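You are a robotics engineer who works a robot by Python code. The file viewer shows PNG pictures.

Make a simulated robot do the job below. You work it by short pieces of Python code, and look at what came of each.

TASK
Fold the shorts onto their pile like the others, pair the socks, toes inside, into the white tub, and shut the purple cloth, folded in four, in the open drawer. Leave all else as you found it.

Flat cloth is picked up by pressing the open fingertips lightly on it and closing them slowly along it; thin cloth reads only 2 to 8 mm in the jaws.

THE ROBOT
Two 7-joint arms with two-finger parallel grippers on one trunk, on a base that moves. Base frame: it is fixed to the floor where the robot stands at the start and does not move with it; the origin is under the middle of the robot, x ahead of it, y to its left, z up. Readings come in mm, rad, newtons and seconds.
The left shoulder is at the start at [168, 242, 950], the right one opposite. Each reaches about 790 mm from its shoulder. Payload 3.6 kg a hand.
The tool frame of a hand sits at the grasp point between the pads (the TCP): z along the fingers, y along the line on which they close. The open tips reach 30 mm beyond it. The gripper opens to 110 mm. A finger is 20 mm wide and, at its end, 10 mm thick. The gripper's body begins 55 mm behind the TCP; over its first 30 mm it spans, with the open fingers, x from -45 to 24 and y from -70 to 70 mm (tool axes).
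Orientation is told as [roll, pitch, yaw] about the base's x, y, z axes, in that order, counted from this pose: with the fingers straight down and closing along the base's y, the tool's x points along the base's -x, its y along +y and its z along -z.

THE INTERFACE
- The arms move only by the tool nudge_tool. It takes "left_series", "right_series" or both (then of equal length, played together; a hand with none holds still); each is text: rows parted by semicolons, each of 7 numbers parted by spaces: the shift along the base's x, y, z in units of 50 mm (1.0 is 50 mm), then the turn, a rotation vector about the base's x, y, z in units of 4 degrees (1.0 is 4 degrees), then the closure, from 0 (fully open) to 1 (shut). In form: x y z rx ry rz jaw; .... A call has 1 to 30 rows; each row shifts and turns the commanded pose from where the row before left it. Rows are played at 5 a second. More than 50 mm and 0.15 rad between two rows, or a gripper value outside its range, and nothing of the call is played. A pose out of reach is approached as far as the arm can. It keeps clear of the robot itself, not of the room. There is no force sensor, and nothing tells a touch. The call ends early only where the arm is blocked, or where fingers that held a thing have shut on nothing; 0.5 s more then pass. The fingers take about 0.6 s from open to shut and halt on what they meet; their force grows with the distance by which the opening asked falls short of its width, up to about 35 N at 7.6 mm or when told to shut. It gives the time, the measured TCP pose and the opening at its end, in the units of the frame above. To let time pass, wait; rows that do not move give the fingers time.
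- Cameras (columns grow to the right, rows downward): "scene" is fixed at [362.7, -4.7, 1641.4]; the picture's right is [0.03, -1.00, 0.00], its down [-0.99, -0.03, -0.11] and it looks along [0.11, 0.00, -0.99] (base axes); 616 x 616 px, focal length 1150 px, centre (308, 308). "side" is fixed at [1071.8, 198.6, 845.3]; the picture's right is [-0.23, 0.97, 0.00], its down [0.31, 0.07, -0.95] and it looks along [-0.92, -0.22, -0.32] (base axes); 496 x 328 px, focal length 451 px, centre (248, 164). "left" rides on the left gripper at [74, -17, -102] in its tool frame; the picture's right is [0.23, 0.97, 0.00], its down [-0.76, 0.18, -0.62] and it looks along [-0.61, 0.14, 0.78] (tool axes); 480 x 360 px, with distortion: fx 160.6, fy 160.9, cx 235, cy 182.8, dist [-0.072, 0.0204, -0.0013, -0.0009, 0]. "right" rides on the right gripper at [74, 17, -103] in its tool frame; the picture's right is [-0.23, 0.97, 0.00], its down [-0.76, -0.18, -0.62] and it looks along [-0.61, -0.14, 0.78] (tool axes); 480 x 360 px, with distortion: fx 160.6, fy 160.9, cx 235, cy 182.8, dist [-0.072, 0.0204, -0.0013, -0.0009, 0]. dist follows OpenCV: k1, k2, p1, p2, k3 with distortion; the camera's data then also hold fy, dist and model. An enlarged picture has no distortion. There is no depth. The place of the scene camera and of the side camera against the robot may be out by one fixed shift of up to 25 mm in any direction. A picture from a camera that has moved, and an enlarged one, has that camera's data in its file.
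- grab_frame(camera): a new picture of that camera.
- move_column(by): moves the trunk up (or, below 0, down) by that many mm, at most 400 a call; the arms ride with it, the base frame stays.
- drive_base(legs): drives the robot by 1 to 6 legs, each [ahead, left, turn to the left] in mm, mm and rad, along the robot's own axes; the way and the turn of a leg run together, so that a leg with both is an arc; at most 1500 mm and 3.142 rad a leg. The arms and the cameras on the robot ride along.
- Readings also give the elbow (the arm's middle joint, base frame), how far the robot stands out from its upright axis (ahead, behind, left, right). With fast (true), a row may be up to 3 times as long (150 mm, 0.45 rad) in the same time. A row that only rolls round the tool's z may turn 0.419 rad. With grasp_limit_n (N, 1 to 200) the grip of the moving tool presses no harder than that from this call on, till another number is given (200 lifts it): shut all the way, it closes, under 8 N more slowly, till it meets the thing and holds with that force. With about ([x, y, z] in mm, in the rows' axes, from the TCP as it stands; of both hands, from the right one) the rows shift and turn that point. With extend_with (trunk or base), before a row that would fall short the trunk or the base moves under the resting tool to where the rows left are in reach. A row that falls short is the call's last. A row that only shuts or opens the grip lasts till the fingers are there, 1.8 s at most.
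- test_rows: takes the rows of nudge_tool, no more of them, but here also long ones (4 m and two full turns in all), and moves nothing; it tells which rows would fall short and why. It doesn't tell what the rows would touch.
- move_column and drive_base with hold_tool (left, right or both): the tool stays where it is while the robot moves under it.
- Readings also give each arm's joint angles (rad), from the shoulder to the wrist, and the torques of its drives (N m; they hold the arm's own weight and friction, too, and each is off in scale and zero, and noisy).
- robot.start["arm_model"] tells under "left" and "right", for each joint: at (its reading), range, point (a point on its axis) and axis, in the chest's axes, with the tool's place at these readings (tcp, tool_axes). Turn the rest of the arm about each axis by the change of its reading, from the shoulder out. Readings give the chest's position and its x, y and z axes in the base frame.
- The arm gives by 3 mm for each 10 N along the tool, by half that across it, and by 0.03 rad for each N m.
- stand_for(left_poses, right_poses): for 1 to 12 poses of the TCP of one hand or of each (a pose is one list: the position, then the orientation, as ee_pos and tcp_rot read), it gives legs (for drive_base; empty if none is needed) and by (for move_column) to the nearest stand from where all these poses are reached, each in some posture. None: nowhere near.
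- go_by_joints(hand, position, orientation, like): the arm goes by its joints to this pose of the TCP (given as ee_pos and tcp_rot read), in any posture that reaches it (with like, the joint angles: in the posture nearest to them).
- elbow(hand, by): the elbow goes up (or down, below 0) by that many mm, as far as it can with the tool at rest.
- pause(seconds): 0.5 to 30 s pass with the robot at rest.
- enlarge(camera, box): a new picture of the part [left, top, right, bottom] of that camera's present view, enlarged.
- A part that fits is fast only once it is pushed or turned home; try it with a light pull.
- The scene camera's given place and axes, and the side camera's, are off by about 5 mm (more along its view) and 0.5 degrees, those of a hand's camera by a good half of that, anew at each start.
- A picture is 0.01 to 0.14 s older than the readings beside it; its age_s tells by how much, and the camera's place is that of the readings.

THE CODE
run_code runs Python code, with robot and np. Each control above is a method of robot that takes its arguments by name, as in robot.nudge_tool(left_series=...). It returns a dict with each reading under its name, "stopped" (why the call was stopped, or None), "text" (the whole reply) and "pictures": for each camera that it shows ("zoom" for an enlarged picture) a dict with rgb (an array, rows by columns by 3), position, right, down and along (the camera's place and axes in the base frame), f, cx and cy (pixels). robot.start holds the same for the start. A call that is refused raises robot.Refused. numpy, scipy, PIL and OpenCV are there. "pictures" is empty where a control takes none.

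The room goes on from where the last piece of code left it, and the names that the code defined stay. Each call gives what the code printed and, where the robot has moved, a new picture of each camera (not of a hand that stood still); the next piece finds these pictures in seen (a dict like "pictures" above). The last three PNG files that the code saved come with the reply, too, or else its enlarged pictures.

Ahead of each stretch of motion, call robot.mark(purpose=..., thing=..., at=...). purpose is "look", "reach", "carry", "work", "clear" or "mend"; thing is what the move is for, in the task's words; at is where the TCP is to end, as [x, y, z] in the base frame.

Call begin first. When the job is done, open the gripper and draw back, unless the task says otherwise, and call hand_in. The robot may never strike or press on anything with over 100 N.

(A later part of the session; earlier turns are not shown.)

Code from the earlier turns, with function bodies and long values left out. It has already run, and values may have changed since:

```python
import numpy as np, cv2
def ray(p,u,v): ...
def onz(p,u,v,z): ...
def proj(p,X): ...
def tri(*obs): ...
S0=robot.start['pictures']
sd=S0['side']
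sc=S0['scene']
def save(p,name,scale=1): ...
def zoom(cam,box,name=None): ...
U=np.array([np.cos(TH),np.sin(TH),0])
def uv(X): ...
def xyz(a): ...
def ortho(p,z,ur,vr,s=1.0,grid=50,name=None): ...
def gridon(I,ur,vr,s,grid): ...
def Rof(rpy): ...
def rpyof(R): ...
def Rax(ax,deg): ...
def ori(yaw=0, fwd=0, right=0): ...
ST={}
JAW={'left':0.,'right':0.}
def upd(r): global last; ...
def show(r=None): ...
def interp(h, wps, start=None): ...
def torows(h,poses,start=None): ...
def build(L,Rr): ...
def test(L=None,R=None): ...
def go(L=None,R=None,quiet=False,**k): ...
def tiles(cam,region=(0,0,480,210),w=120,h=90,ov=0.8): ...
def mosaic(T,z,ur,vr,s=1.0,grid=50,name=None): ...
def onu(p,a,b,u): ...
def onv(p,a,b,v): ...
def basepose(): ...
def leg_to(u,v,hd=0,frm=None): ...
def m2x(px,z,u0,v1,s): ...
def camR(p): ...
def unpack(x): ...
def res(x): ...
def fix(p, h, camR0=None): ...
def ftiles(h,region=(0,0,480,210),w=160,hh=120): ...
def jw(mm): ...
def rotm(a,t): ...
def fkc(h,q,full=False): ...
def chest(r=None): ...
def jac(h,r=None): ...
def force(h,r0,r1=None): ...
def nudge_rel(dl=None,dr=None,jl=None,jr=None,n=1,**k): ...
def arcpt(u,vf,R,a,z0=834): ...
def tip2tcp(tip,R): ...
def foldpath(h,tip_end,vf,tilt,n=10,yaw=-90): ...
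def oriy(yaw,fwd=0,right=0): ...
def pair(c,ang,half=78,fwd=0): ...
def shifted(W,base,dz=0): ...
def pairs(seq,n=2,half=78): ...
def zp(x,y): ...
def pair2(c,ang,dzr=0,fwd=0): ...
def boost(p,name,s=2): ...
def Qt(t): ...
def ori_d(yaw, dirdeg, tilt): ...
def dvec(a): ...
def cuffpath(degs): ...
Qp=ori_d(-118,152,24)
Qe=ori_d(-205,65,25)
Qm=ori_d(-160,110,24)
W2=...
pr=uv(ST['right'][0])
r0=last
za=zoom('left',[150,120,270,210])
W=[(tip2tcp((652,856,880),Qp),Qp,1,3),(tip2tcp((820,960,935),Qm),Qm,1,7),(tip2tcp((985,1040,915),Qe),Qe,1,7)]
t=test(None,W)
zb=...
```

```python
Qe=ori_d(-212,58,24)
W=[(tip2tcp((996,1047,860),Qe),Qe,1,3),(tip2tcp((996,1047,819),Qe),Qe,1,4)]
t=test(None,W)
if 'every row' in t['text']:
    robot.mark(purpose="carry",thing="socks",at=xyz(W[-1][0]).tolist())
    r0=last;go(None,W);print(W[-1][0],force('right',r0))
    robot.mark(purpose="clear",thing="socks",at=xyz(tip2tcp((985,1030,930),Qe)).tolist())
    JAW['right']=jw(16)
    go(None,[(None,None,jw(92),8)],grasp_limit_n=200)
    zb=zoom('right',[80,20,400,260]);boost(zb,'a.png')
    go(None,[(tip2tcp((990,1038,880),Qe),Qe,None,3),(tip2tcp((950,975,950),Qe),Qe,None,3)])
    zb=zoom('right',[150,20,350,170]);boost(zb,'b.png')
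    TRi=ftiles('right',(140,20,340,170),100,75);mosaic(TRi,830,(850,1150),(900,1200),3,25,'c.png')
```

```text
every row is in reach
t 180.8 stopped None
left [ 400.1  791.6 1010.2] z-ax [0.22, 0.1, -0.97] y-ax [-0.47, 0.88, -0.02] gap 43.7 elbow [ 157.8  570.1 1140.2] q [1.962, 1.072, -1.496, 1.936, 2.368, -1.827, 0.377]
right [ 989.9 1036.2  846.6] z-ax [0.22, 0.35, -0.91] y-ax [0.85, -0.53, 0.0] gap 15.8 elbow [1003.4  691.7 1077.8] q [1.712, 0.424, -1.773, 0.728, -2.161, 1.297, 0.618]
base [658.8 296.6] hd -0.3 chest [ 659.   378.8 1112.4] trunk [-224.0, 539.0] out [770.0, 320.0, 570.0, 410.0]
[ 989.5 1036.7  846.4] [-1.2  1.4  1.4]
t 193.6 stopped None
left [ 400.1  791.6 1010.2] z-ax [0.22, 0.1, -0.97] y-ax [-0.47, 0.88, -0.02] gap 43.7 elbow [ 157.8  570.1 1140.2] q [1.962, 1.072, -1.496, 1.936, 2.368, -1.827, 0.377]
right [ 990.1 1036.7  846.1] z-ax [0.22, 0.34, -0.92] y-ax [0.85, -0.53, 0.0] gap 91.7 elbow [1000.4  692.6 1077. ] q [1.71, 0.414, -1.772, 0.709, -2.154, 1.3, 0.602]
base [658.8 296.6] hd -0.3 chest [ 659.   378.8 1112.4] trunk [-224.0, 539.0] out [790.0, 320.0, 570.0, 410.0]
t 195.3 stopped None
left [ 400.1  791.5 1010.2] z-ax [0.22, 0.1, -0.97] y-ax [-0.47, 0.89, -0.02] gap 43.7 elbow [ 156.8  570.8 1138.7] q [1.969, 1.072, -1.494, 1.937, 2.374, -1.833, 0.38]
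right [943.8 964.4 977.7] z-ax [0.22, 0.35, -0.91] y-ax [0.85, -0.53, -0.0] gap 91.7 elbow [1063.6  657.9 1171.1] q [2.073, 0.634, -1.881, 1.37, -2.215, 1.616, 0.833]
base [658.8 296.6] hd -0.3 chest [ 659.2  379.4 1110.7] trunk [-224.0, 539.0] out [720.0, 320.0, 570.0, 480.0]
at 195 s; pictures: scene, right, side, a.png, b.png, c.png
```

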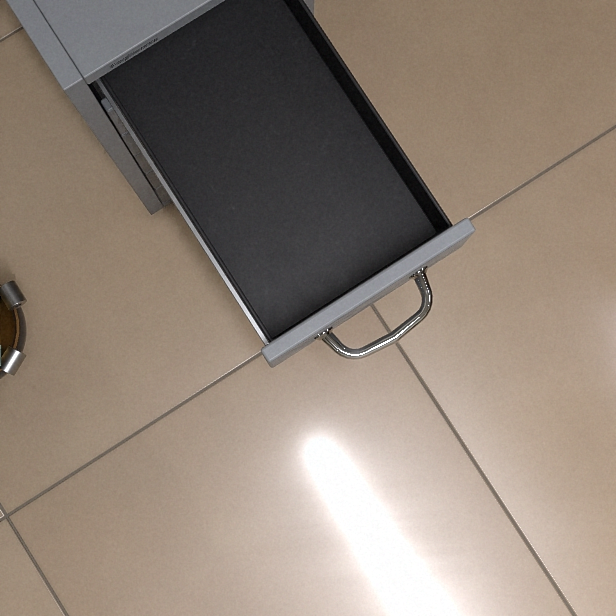

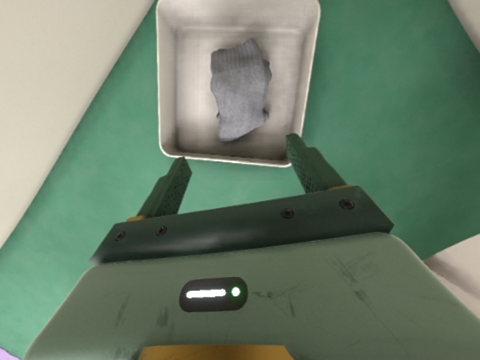

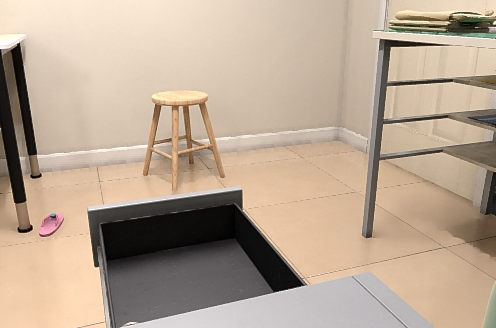

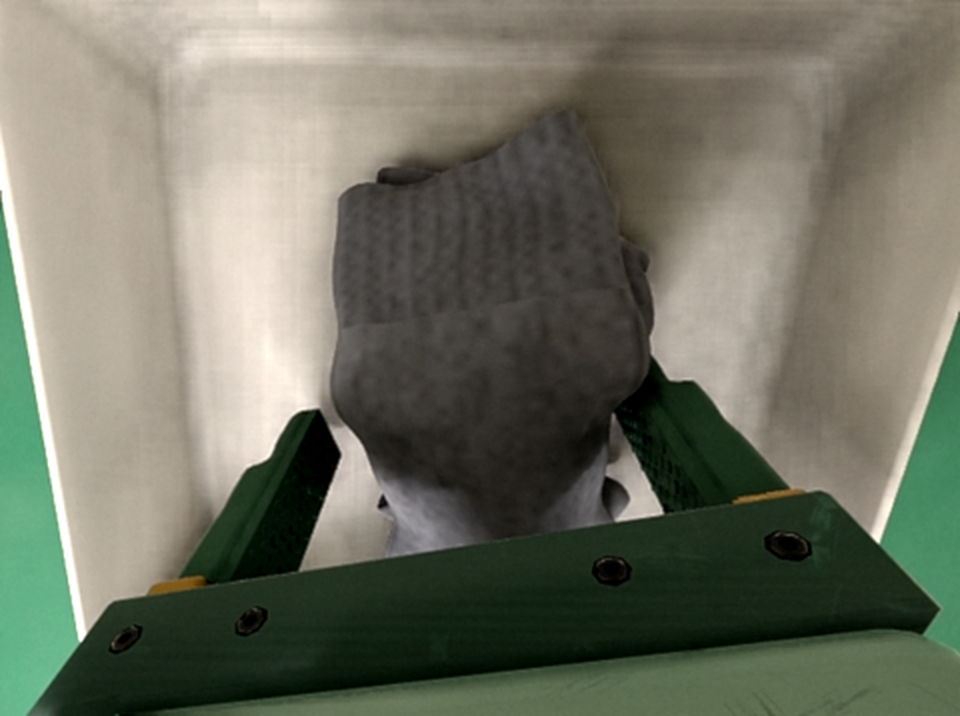

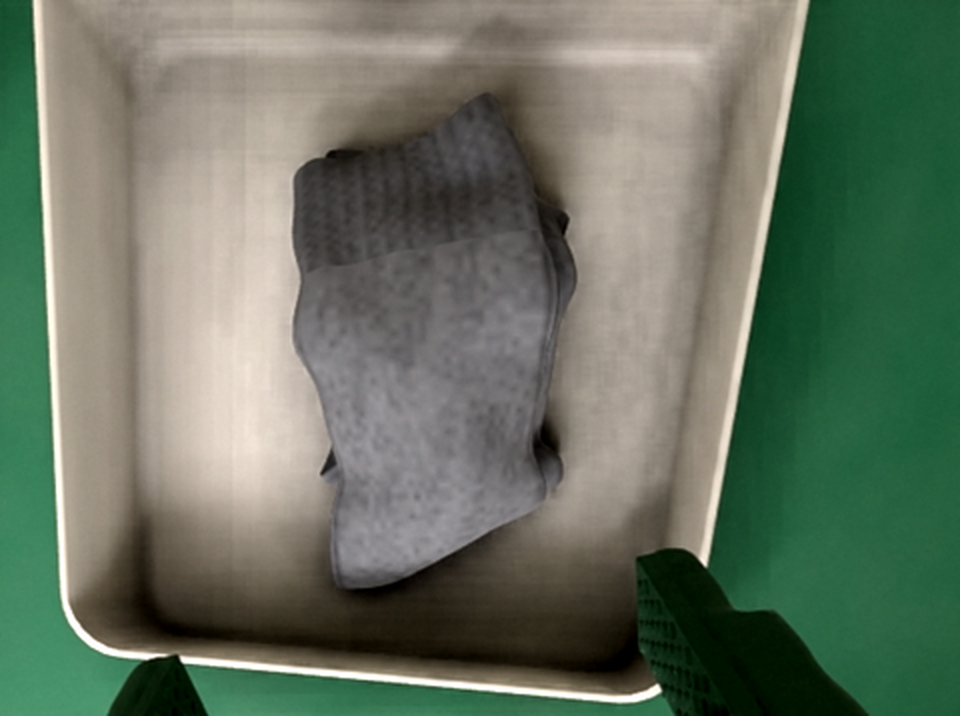

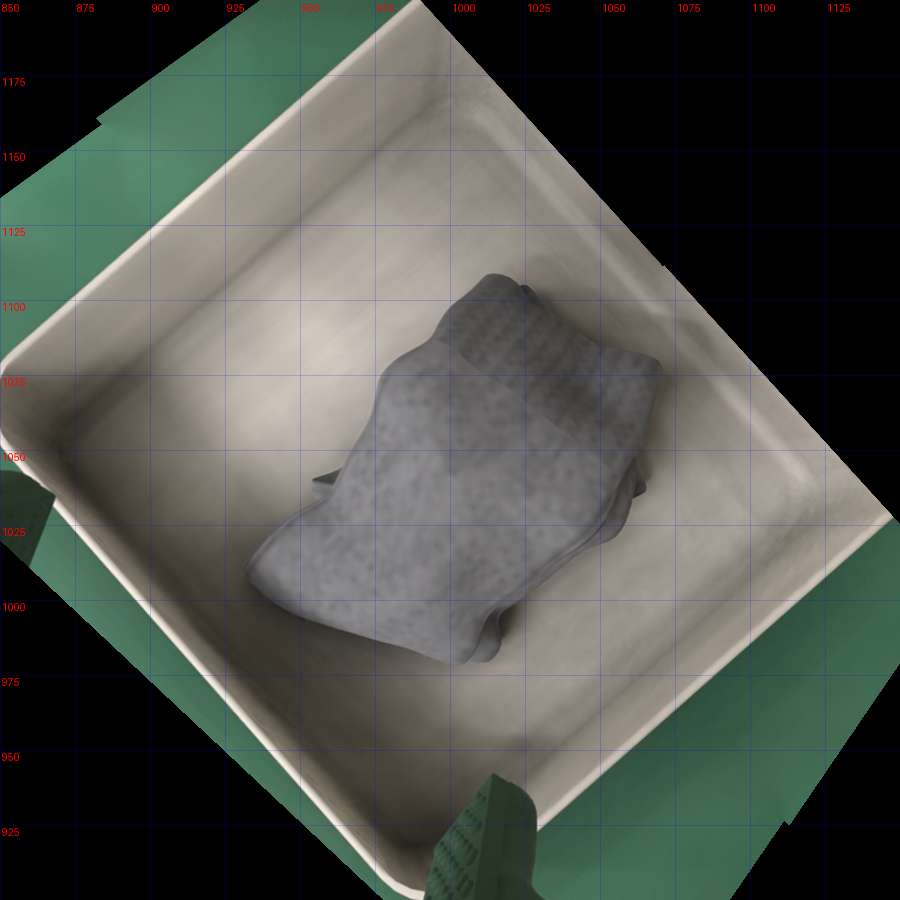

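```python
za=zoom('right',[190,80,270,140]);boost(za,'a.png');zb=zoom('right',[220,50,300,130]);boost(zb,'b.png')
```

```text
at 195 s; pictures: a.png, b.png
```

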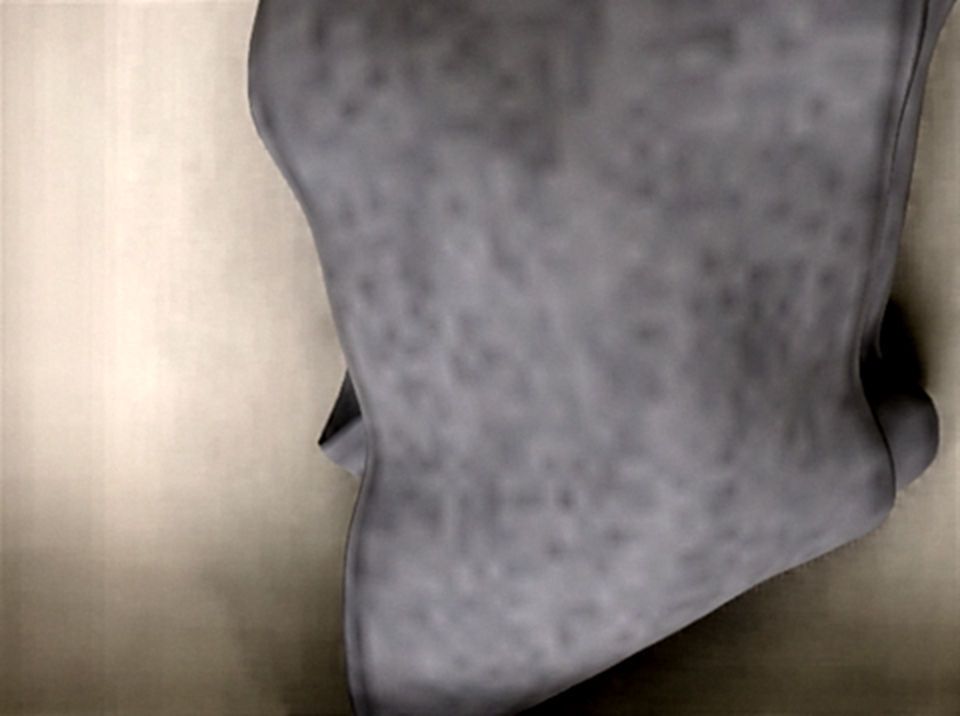

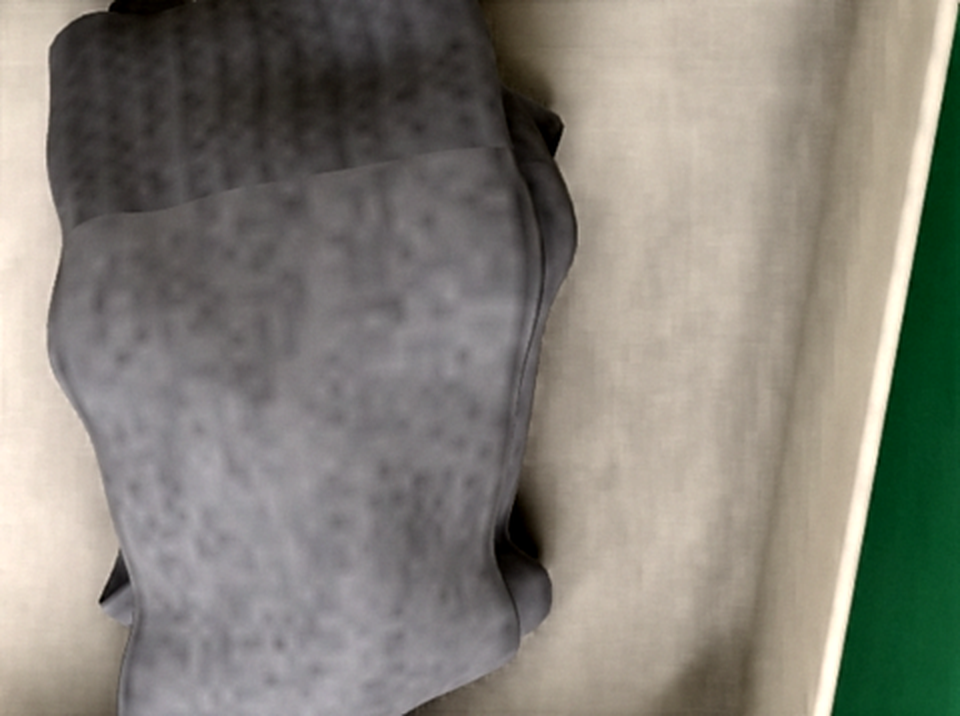

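```python
o,d=ray(sd,258,115);X=o+d*(0-o[1])/d[1];print('label',X)
cp0=np.array(robot.start['chest position']);cR0=np.array(robot.start['chest axes']).T
print('label in chest frame',cR0.T@(X-cp0))
for z in (900,950,1000,1050): Xs=onz(sc,295,527,z);print(z,Xs,cR0.T@(Xs-cp0))
# chest pose against trunk height
zs=[958.3,1111,1173.3,1258.4,1368];xs=[150.7,82.5,60.6,33.4,14.3]
print(np.polyval(np.polyfit(zs,xs,2),[1020,1040,1060]),last['chest axes'])
pl=[((-352,1039,900),ori(-90,0,12),jw(42),1),((-352,1039,833),ori(-90,0,12),None,1)]
pr=[((-122,1039,900),ori(-270,0,-12),jw(42),1),((-122,1039,833),ori(-270,0,-12),None,1)]
s=robot.stand_for(left_poses=[[*xyz(p[0]),*rpyof(p[1])] for p in pl],right_poses=[[*xyz(p[0]),*rpyof(p[1])] for p in pr]);print(s['text'])
```

```text
label [158.4   0.  642.5]
label in chest frame [ 138.8   -0.1 -283.8]
900 [303.7   1.8 900. ] [163.4   1.7  10.9]
950 [307.7   1.4 950. ] [146.1   1.3  58. ]
1000 [ 311.7    0.9 1000. ] [128.9   0.8 105.1]
1050 [ 315.7    0.5 1050. ] [111.6   0.4 152.2]
[120.5 111.3 102.6] [[-0.5478, 0.8059, -0.2245], [-0.827, -0.5622, 0.0], [-0.1262, 0.1857, 0.9745]]
legs: None
by: None
at 195 s; pictures: scene, side
```

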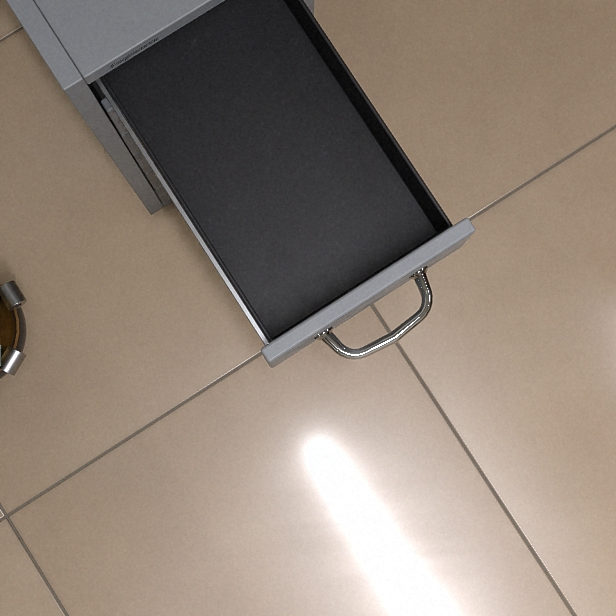

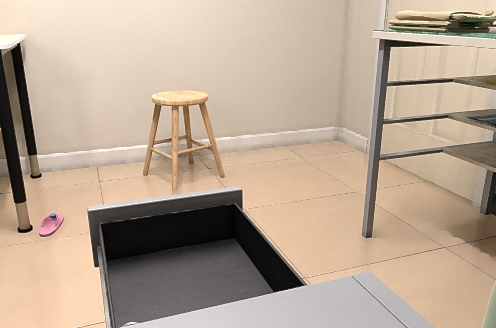

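```python
def handcam(h,tcp,R):
    sg=1 if h=='left' else -1
    p=dict(S0[h]);p['position']=xyz(tcp)+R@np.array([74,-17*sg,-102.5])
    for k,a in (('right',[0.23*sg,0.97,0]),('down',[-0.76,0.18*sg,-0.62]),('along',[-0.61,0.14*sg,0.78])): p[k]=R@np.array(a)/np.linalg.norm(a)
    return p
def tochest(X,cp,bow):
    d=uv(X)-np.array(cp);b=np.radians(bow);return np.array([d[1]*np.cos(b)-d[2]*np.sin(b),d[0],d[1]*np.sin(b)+d[2]*np.cos(b)])
for tcp,cp,bow,px in (((-218.3,595.8,1119),(-247.5,262.5,1368),2.2,(460,150)),((-218.8,568.3,1154.6),(-247.3,262.6,1368),2.2,(402,135)),((-221,600.4,1099.1),(-247.1,309,1168.6),9.46,(346,99))):
    p=handcam('right',tcp,ori(-268.5));o,d=ray(p,*px);X=o+d*(cp[0]-o@U)/(d@U);print('label',tochest(X,cp,bow))
    if px[0]==346:
        for q in ((333,100),(338,135),(352,165),(375,200),(340,62),(358,28)):
            o,d=ray(p,*q);print(q,[tochest(o+d*t,cp,bow).round().tolist() for t in (150,250,350)])
```

```text
label [ 140.5    0.  -266.4]
label [ 127.7   -0.  -273.6]
label [ 127.3   -0.  -275.9]
(333, 100) [[222.0, 62.0, -60.0], [191.0, 36.0, -151.0], [161.0, 11.0, -243.0]]
(338, 135) [[218.0, 38.0, -49.0], [185.0, -3.0, -134.0], [152.0, -45.0, -219.0]]
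(352, 165) [[209.0, 20.0, -34.0], [171.0, -35.0, -109.0], [132.0, -89.0, -184.0]]
(375, 200) [[198.0, 3.0, -13.0], [152.0, -62.0, -73.0], [106.0, -127.0, -133.0]]
(340, 62) [[219.0, 85.0, -63.0], [188.0, 75.0, -158.0], [156.0, 65.0, -252.0]]
(358, 28) [[213.0, 101.0, -62.0], [177.0, 101.0, -155.0], [140.0, 101.0, -248.0]]
at 195 s; pictures: none, as the robot has not moved
```

```python
bu=659
L=[((bu-135,940,1030),ori(-90,5,15),jw(42),8)]
Rr=[((bu+135,940,1030),ori(-270,5,-15),jw(42),8)]
t=test(L,Rr)
if 'every row' in t['text']:
    robot.mark(purpose="reach",thing="purple cloth",at=xyz((-102,975,980)).tolist())
    go(L,Rr,quiet=True)
    upd(robot.drive_base(legs=[leg_to(-225,330,0)]));print(last['text'][-60:]);show()
```

```text
every row is in reach
249], [-0.8195, -0.5731, 0.0003], [-0.1287, 0.1844, 0.9744]]
t 202.7 stopped None
left [-346.7  965.1 1030.2] z-ax [0.26, 0.09, -0.96] y-ax [-0.03, 1.0, 0.09] gap 43.7 elbow [-553.7  714.2 1142. ] q [1.899, 0.431, -1.377, 1.138, 2.314, -1.925, -0.208]
right [ -77.8  969.5 1029.3] z-ax [-0.26, 0.08, -0.96] y-ax [0.01, -1.0, -0.08] gap 41.7 elbow [ 135.1  721.3 1159.8] q [1.972, 0.421, -1.524, 1.114, -1.913, 1.834, 1.702]
base [-205.5  325.7] hd 0.8 chest [-204.3  406.8 1110.8] trunk [-224.0, 539.0] out [700.0, 320.0, 420.0, 410.0]
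at 203 s; pictures: scene, right, left, side
```

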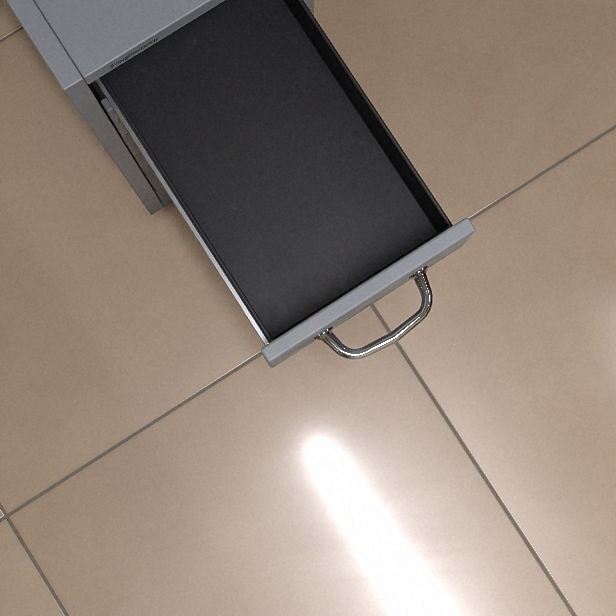

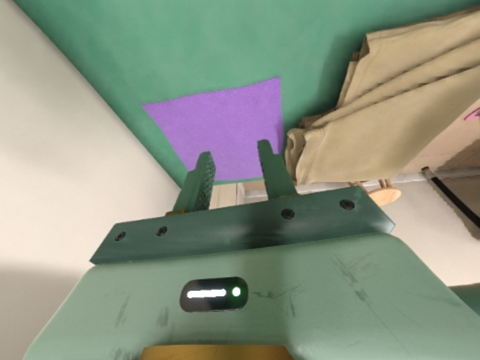

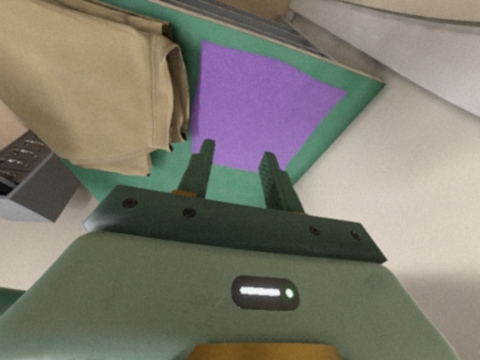

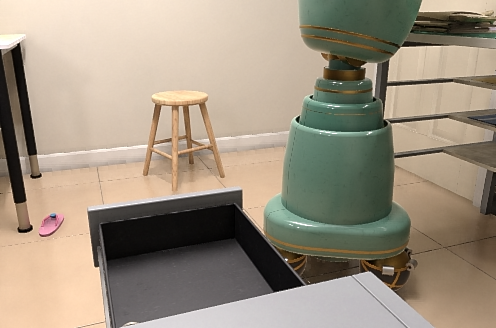

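```python
robot.mark(purpose="reach",thing="purple cloth",at=xyz((-78,970,958)).tolist())
upd(robot.move_column(by=-70));show()
TLj=ftiles('left',(130,0,400,210));TRj=ftiles('right',(90,30,360,210))
mosaic(TLj,803.5,(-430,-50),(850,1250),2.4,25,'a.png');mosaic(TRj,803.5,(-430,-50),(850,1250),2.4,25,'b.png');
```

```text
t 204.2 stopped None
left [-347.3  963.6  961.4] z-ax [0.26, 0.1, -0.96] y-ax [-0.03, 0.99, 0.09] gap 43.7 elbow [-575.1  736.1 1053. ] q [1.909, 0.499, -1.251, 1.333, 2.286, -2.011, -0.047]
right [-77.9 968.1 961.6] z-ax [-0.25, 0.08, -0.96] y-ax [0.0, -1.0, -0.09] gap 41.7 elbow [ 159.5  741.  1087. ] q [2.053, 0.504, -1.494, 1.307, -1.934, 1.834, 1.815]
base [-205.2  325.6] hd 0.8 chest [-204.8  435.  1041.9] trunk [-154.0, 609.0] out [700.0, 320.0, 440.0, 440.0]
at 204 s; pictures: scene, right, left, side, a.png, b.png
```

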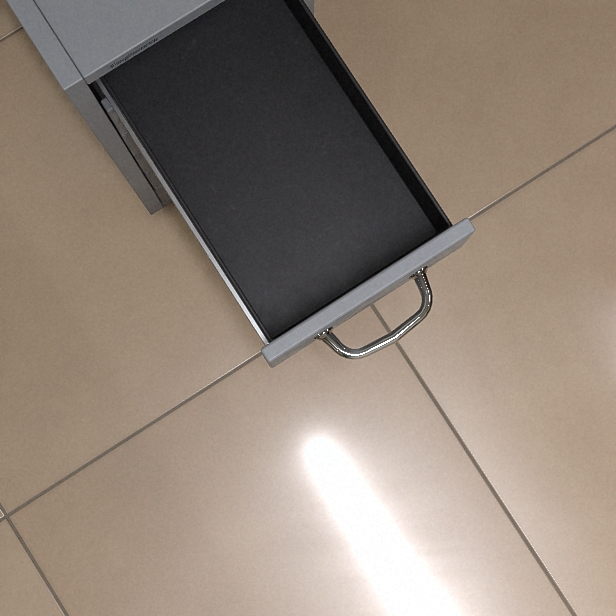

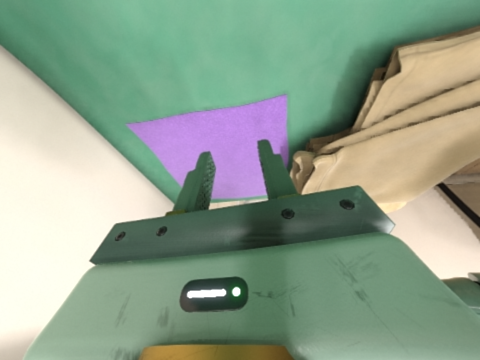

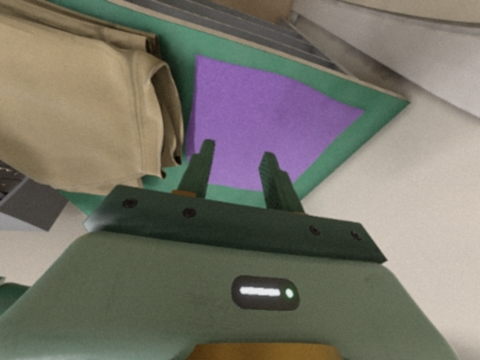

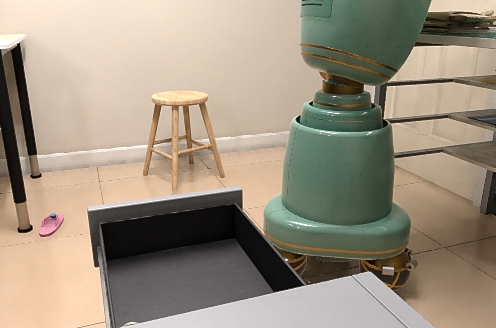

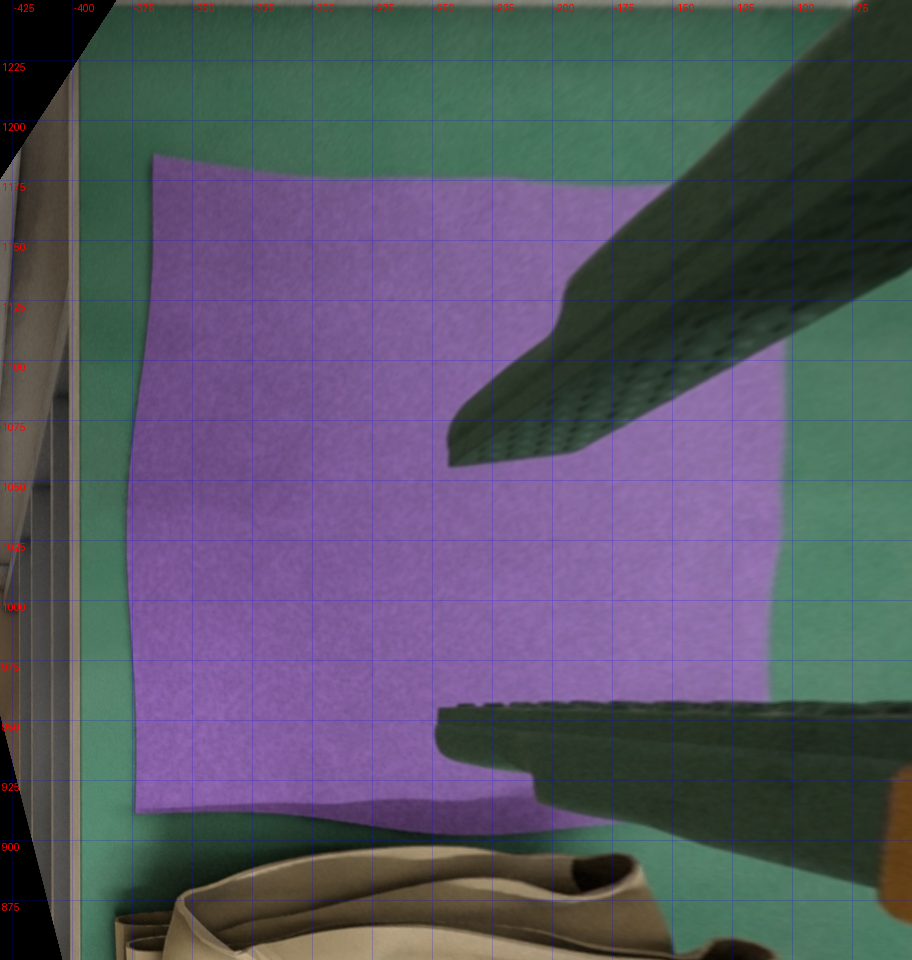

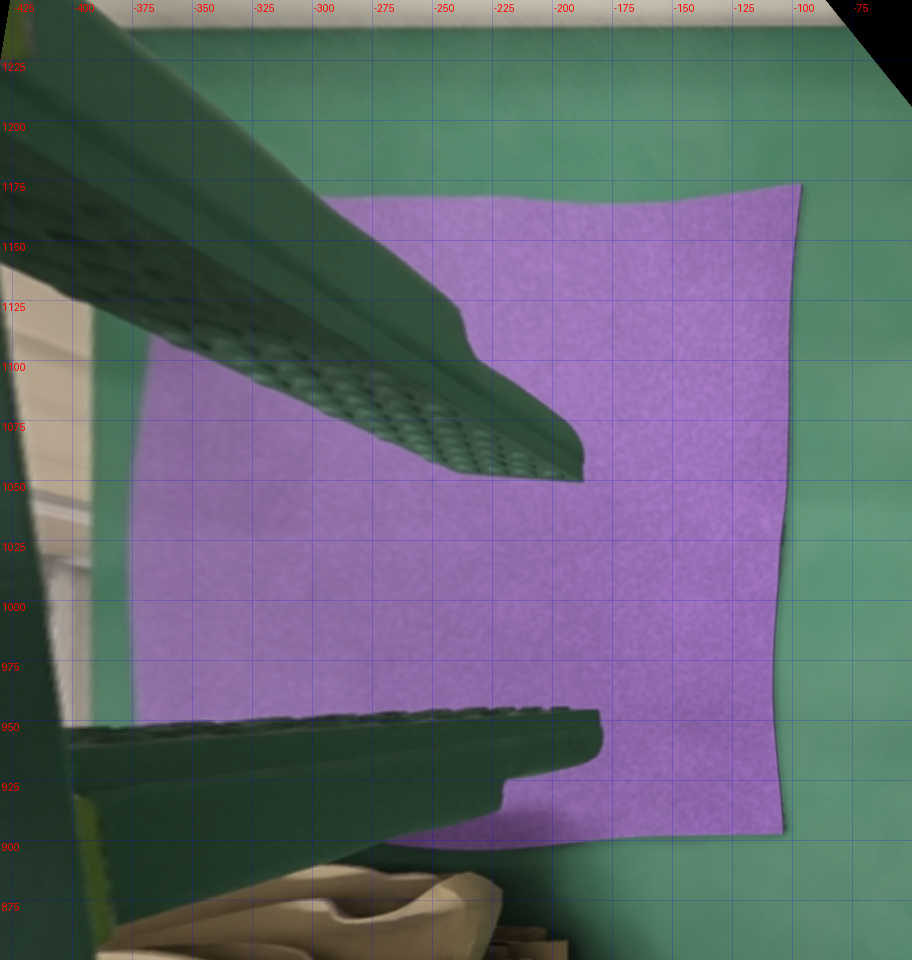

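```python
Ql=ori_d(-82,8,20);Qr=ori_d(-275,175,22)
L=[(tip2tcp((-352,1044,860),Ql),Ql,jw(42),4),(tip2tcp((-352,1045,816),Ql),Ql,None,3),(tip2tcp((-352,1045,808),Ql),Ql,None,1)]
Rr=[(tip2tcp((-126,1036,860),Qr),Qr,jw(42),4),(tip2tcp((-126,1038,816),Qr),Qr,None,3),(tip2tcp((-126,1038,808),Qr),Qr,None,1)]
t=test(L,Rr)
if 'every row' in t['text']:
    robot.mark(purpose="reach",thing="purple cloth",at=xyz(Rr[-1][0]).tolist())
    go(L,Rr);print(L[-1][0],Rr[-1][0])
    r0=last;p0={h:uv(ST[h][0]) for h in ST}
    nudge_rel((0,0,-3),(0,0,-3),quiet=True)
    for h in ST: print(h,uv(ST[h][0]),uv(ST[h][0])-p0[h],force(h,r0))
    TLk=ftiles('left',(0,60,480,220));TRk=ftiles('right',(0,60,480,220))
    mosaic(TLk,803.5,(-430,-200),(880,1200),2.8,25,'a.png');mosaic(TRk,803.5,(-280,-50),(880,1200),2.8,25,'b.png');
```

```text
every row is in reach
t 206.5 stopped None
left [-361.6 1044.4  836. ] z-ax [0.34, 0.05, -0.94] y-ax [-0.14, 0.99, -0.0] gap 41.9 elbow [-503.9  757.5  997. ] q [1.719, 0.26, -1.171, 0.689, 2.066, -1.813, -0.492]
right [-115.  1038.3  836.2] z-ax [-0.38, 0.03, -0.93] y-ax [-0.09, -1.0, 0.0] gap 41.6 elbow [  74.4  767.6 1014.1] q [1.799, 0.225, -1.452, 0.737, -1.859, 1.627, 1.658]
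base [-205.2  325.8] hd 0.8 chest [-204.2  435.8 1041.8] trunk [-154.0, 609.0] out [780.0, 320.0, 370.0, 350.0]
[-362.2 1043.6  836.2] [-114.8 1037.   835.8]
left [-361.7 1044.2  835.8] [-0.1 -0.2 -0.2] [-0.8 -2.8  5.9]
right [-114.8 1038.   836. ] [ 0.2 -0.3 -0.2] [-0.  -2.1  5.8]
at 207 s; pictures: scene, right, left, side, a.png, b.png
```

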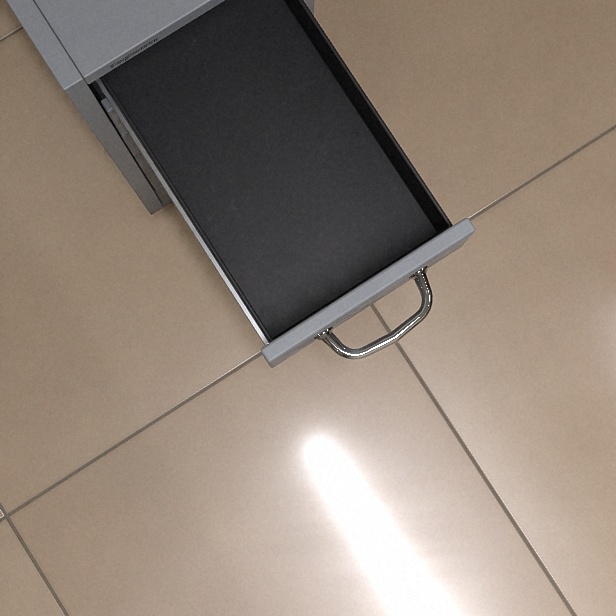

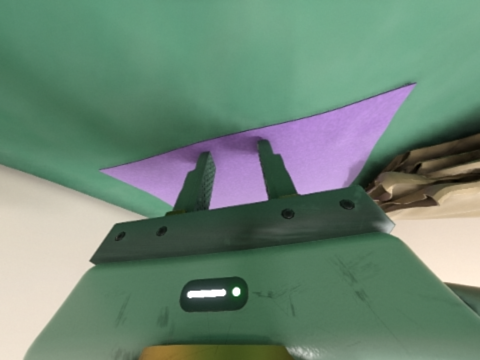

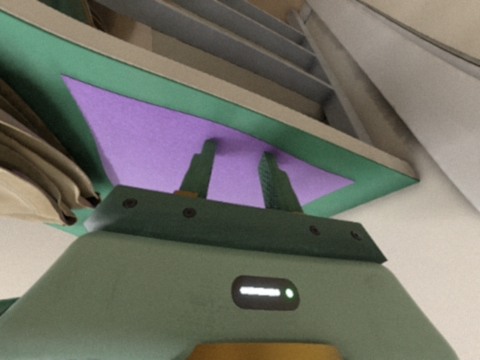

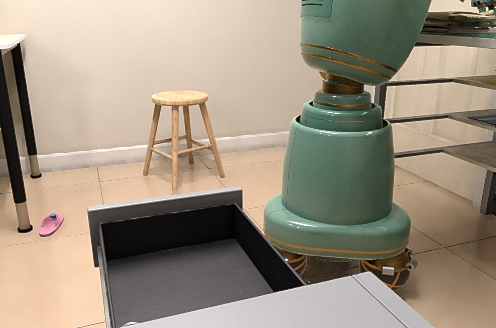

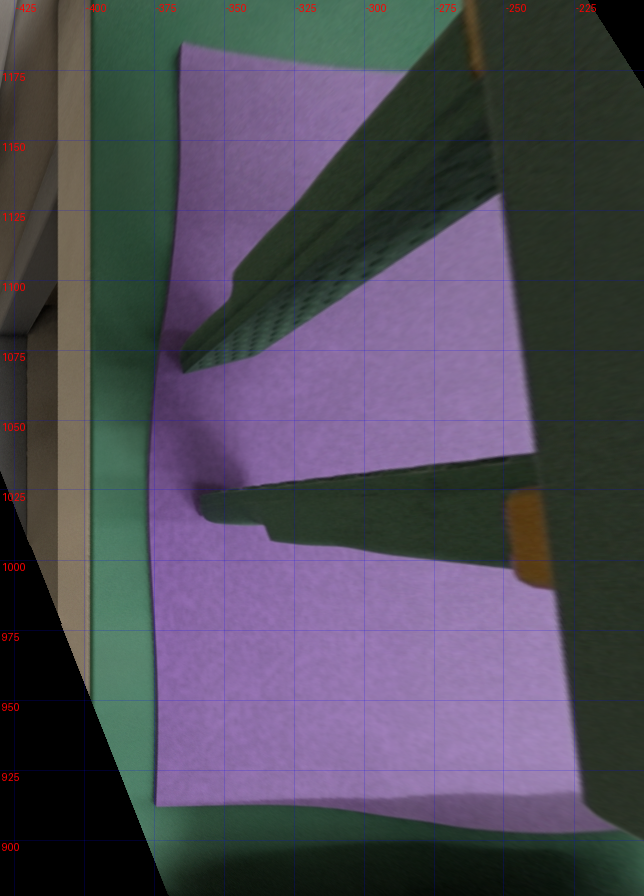

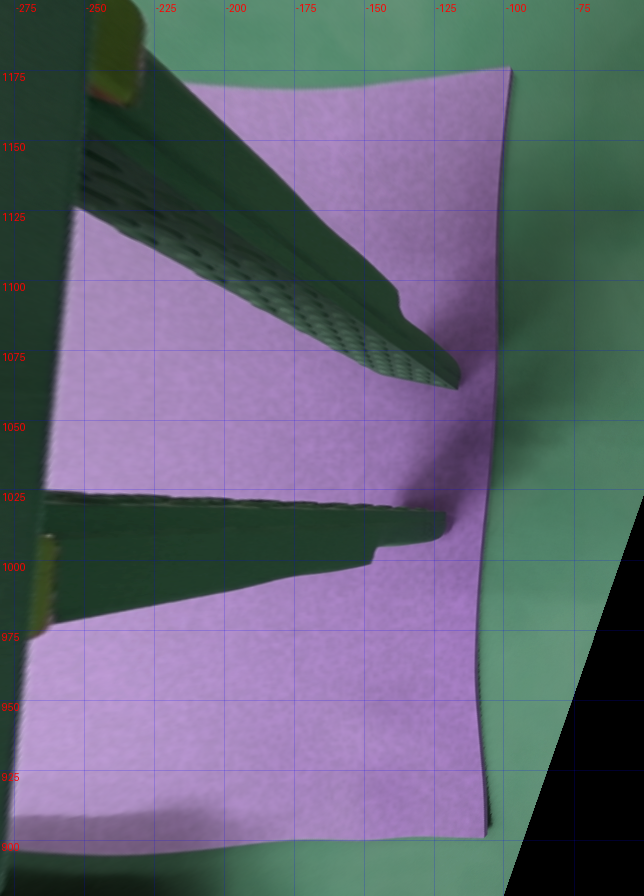

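```python
robot.mark(purpose="work",thing="purple cloth",at=xyz((-115,1038,970)).tolist())
nudge_rel((0,0,0),(0,0,0),1,1,n=8)
za=zoom('left',[180,100,300,190]);zb=zoom('right',[180,100,300,190]);save(za,'a.png',1.5);save(zb,'b.png',1.5)
if min(last['left_finger_gap'],last['right_finger_gap'])>0.5:
    def Qc(h,fw,side=14): return ori(-91.5,fw,side) if h=='left' else ori(-271.5,fw,-side)
    L=[(tip2tcp((-353,1045,870),Qc('left',6,18)),Qc('left',6,18),None,4),(tip2tcp((-353,1046,935),Qc('left',14)),Qc('left',14),None,4)]
    Rr=[(tip2tcp((-125,1038,870),Qc('right',6,18)),Qc('right',6,18),None,4),(tip2tcp((-125,1039,935),Qc('right',14)),Qc('right',14),None,4)]
    t=test(L,Rr)
    if 'every row' in t['text']: go(L,Rr)
```

```text
t 210.5 stopped None
left [-361.5 1044.4  835.8] z-ax [0.34, 0.05, -0.94] y-ax [-0.13, 0.99, 0.0] gap 2.2 elbow [-502.4  757.7  997.1] q [1.719, 0.251, -1.166, 0.674, 2.065, -1.813, -0.506]
right [-115.5 1037.2  835.8] z-ax [-0.38, 0.03, -0.92] y-ax [-0.09, -1.0, 0.0] gap 2.1 elbow [  75.9  767.8 1013. ] q [1.798, 0.227, -1.45, 0.742, -1.859, 1.623, 1.658]
base [-205.1  325.7] hd 0.8 chest [-204.3  434.8 1041.7] trunk [-154.0, 609.0] out [780.0, 320.0, 370.0, 350.0]
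every row is in reach
t 212.8 stopped None
left [-359.3 1039.1  959.4] z-ax [0.24, 0.24, -0.94] y-ax [-0.01, 0.97, 0.24] gap 2.2 elbow [-537.1  751.2 1052. ] q [1.902, 0.37, -1.201, 1.016, 2.053, -1.901, -0.365]
right [-117.4 1033.   957.9] z-ax [-0.24, 0.24, -0.94] y-ax [-0.05, -0.97, -0.23] gap 2.0 elbow [  99.6  760.  1086.1] q [2.044, 0.305, -1.508, 1.035, -1.995, 1.684, 1.838]
base [-205.2  325.8] hd 0.8 chest [-204.2  436.7 1040.8] trunk [-154.0, 609.0] out [760.0, 320.0, 400.0, 380.0]
at 213 s; pictures: scene, right, left, side, a.png, b.png
```

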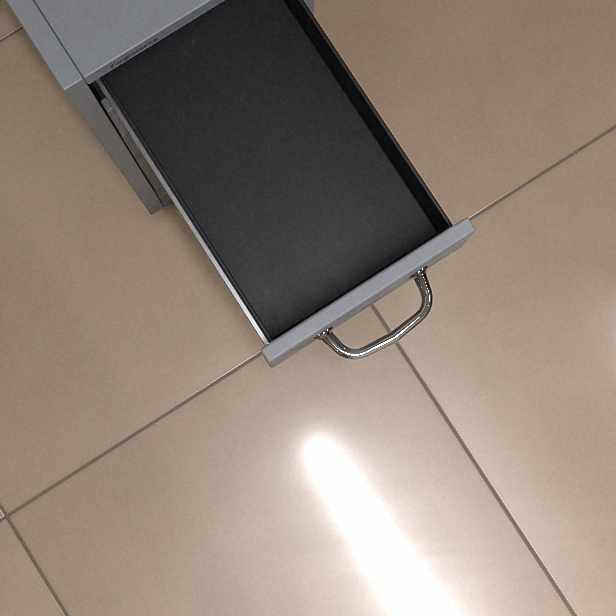

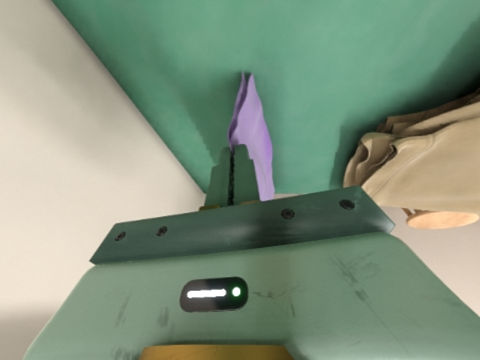

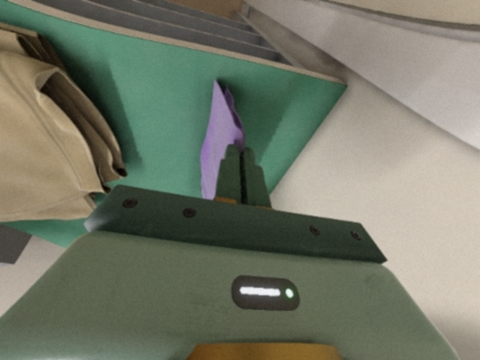

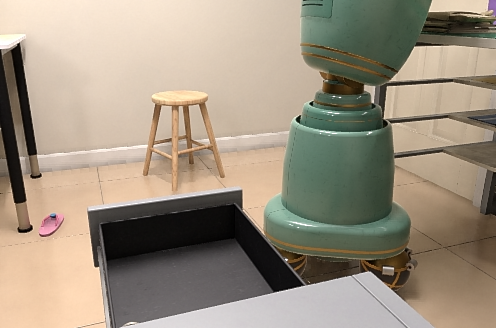

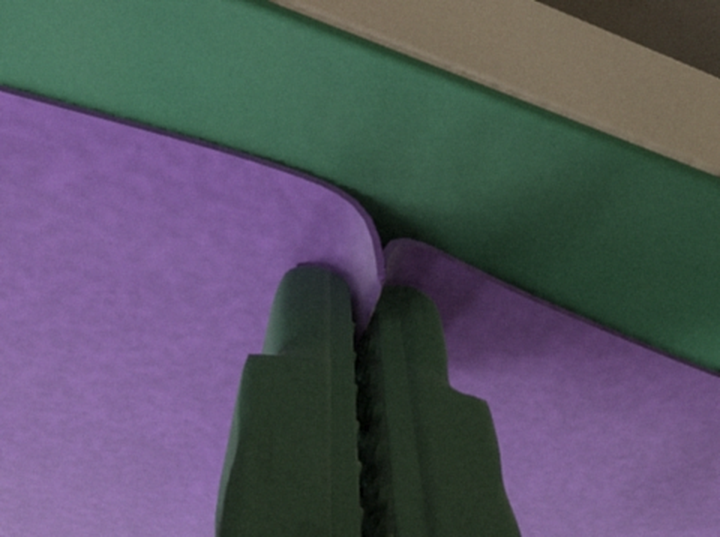

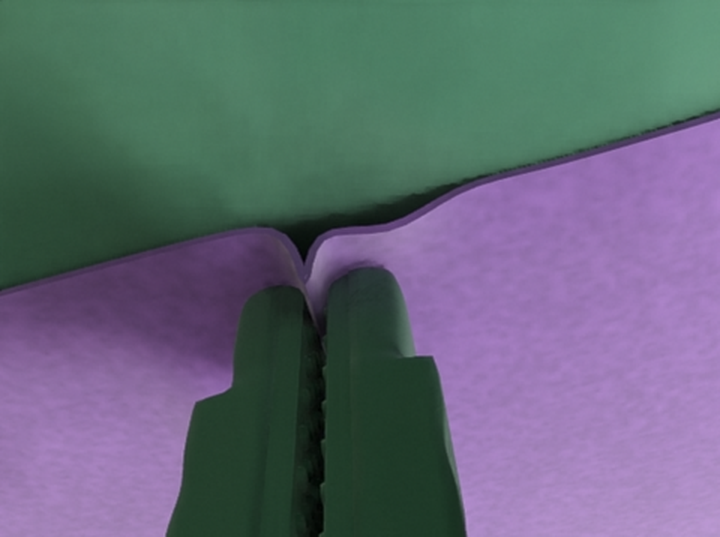

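```python
seq=[(1112,933,27,4),(1106,922,27,2),(1080,915,24,2),(1055,898,21,2),(1018,858,16,3),(990,826,13,2),(980,814,12,2)]
L=[];Rr=[]
for v,z,f,n in seq:
    Ql,Qr=Qc('left',f,12),Qc('right',f,12)
    L.append((tip2tcp((-333,v+3,z),Ql),Ql,None,n));Rr.append((tip2tcp((-105,v-3,z),Qr),Qr,None,n))
t=test(L,Rr)
if 'every row' in t['text']:
    robot.mark(purpose="work",thing="purple cloth",at=xyz(Rr[-1][0]).tolist())
    go(L,Rr)
    za=zoom('left',[160,60,400,240]);zb=zoom('right',[80,60,320,240]);save(za,'a.png',2);save(zb,'b.png',2)
```

```text
every row is in reach
t 218.2 stopped None
left [-339.2  976.1  842.7] z-ax [0.21, 0.21, -0.95] y-ax [0.01, 0.98, 0.22] gap 2.2 elbow [-580.1  730.9  987. ] q [1.686, 0.52, -1.297, 1.449, 1.868, -1.703, -0.206]
right [-98.3 970.6 843.1] z-ax [-0.21, 0.21, -0.95] y-ax [-0.05, -0.98, -0.2] gap 2.1 elbow [ 164.   744.2 1023.9] q [1.84, 0.52, -1.539, 1.484, -2.112, 1.524, 2.133]
base [-205.2  325.8] hd 0.8 chest [-204.4  436.5 1041. ] trunk [-154.0, 609.0] out [700.0, 320.0, 450.0, 440.0]
at 218 s; pictures: scene, right, left, side, a.png, b.png
```

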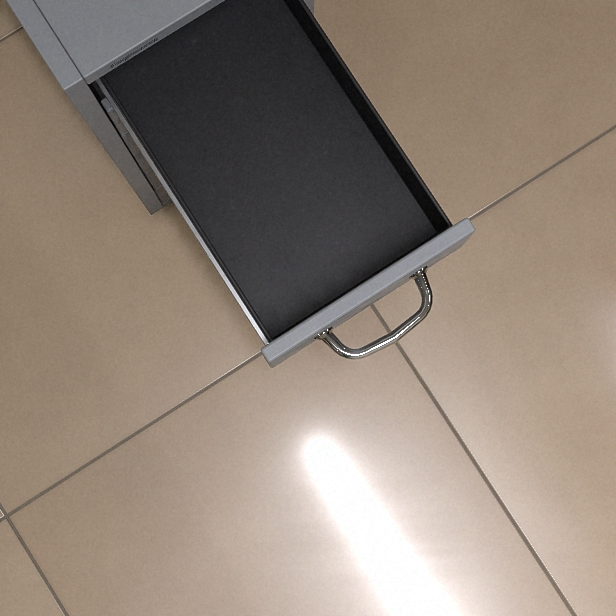

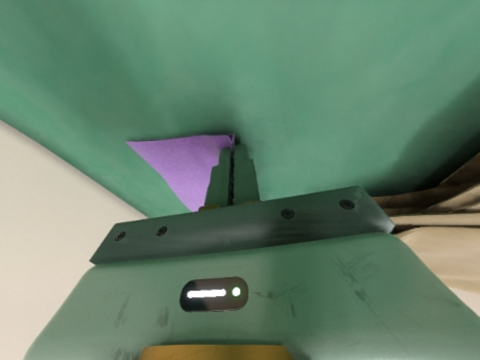

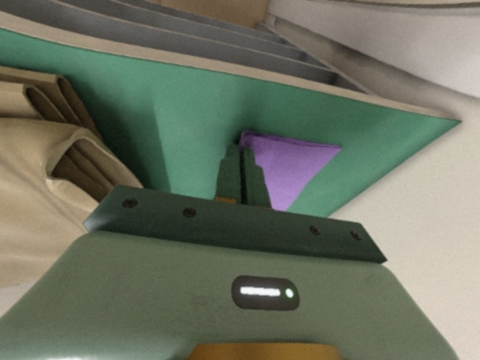

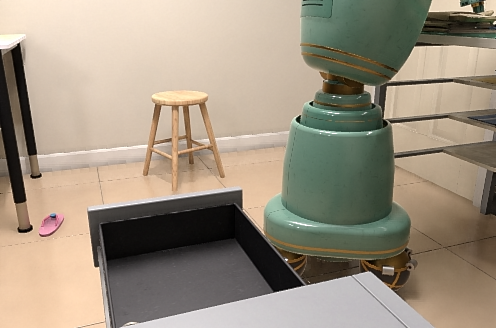

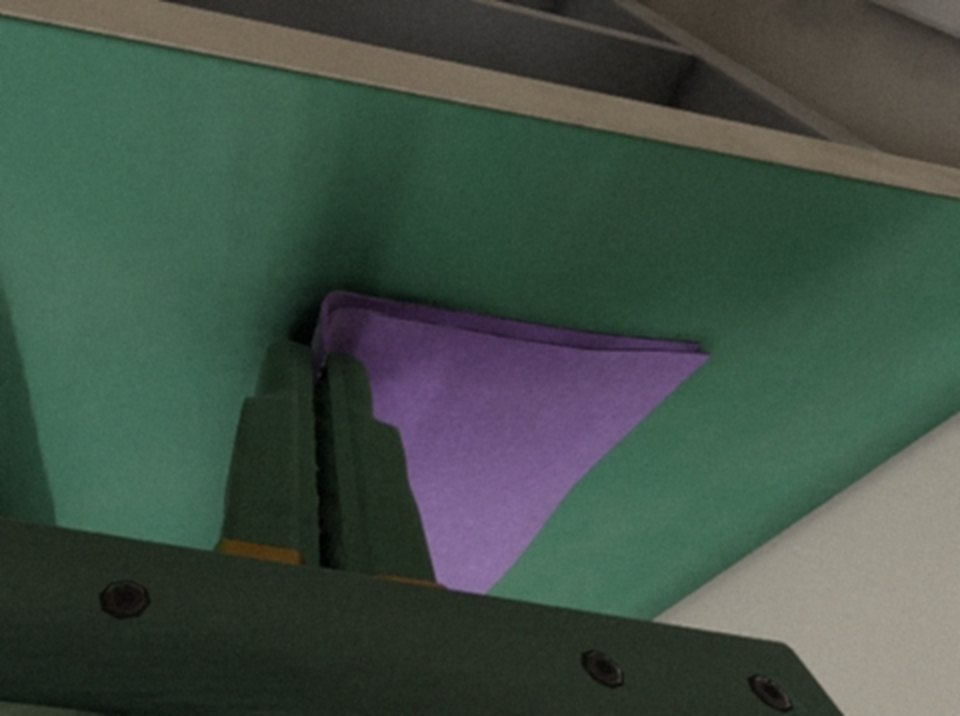

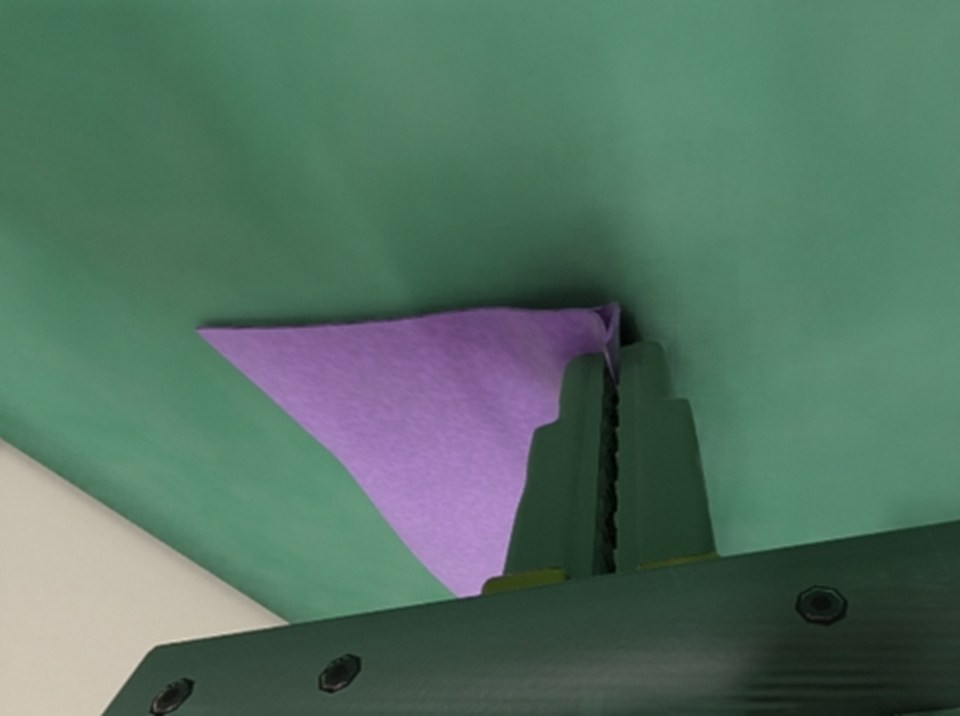

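```python
Ql,Qr=Qc('left',4,10),Qc('right',4,10)
L=[(tip2tcp((-333,963,815),Ql),Ql,jw(40),3),(tip2tcp((-333,945,817),Ql),Ql,None,2),(tip2tcp((-335,950,870),Ql),Ql,None,2),((-470,960,1000),ori(-85,5,25),None,7)]
Qg=ori(-181.5,15)
Rr=[(tip2tcp((-105,957,815),Qr),Qr,jw(40),3),(tip2tcp((-105,939,817),Qr),Qr,None,2),(tip2tcp((-105,945,875),Qr),Qr,None,2),((-120,980,950),ori(-235,10),jw(60),5),(tip2tcp((-210,1020,900),Qg),Qg,jw(84),7)]
t=test(L,Rr)
if 'every row' in t['text']:
    robot.mark(purpose="reach",thing="purple cloth",at=xyz(Rr[-1][0]).tolist())
    go(L,Rr)
    TLk=ftiles('left',(130,30,400,210));TRk=ftiles('right',(40,0,440,210))
    mosaic(TLk,805,(-420,-30),(880,1170),2.6,25,'a.png');mosaic(TRk,805,(-420,-30),(880,1170),2.6,25,'b.png');
```

```text
every row is in reach
t 222.5 stopped None
left [-470.8  961.3 1000.1] z-ax [0.42, 0.08, -0.9] y-ax [-0.1, 0.99, 0.04] gap 40.3 elbow [-643.5  694.4 1062. ] q [1.948, 0.756, -1.204, 1.239, 2.536, -2.08, -0.222]
right [-209.3 1012.7  928.4] z-ax [0.01, 0.26, -0.97] y-ax [1.0, -0.03, -0.0] gap 84.1 elbow [  -2.8  760.9 1104.9] q [2.129, -0.024, -1.782, 0.887, -1.965, 1.681, 0.435]
base [-205.2  325.8] hd 0.8 chest [-204.3  436.6 1040.9] trunk [-154.0, 609.0] out [760.0, 320.0, 510.0, 300.0]
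at 222 s; pictures: scene, right, left, side, a.png, b.png
```

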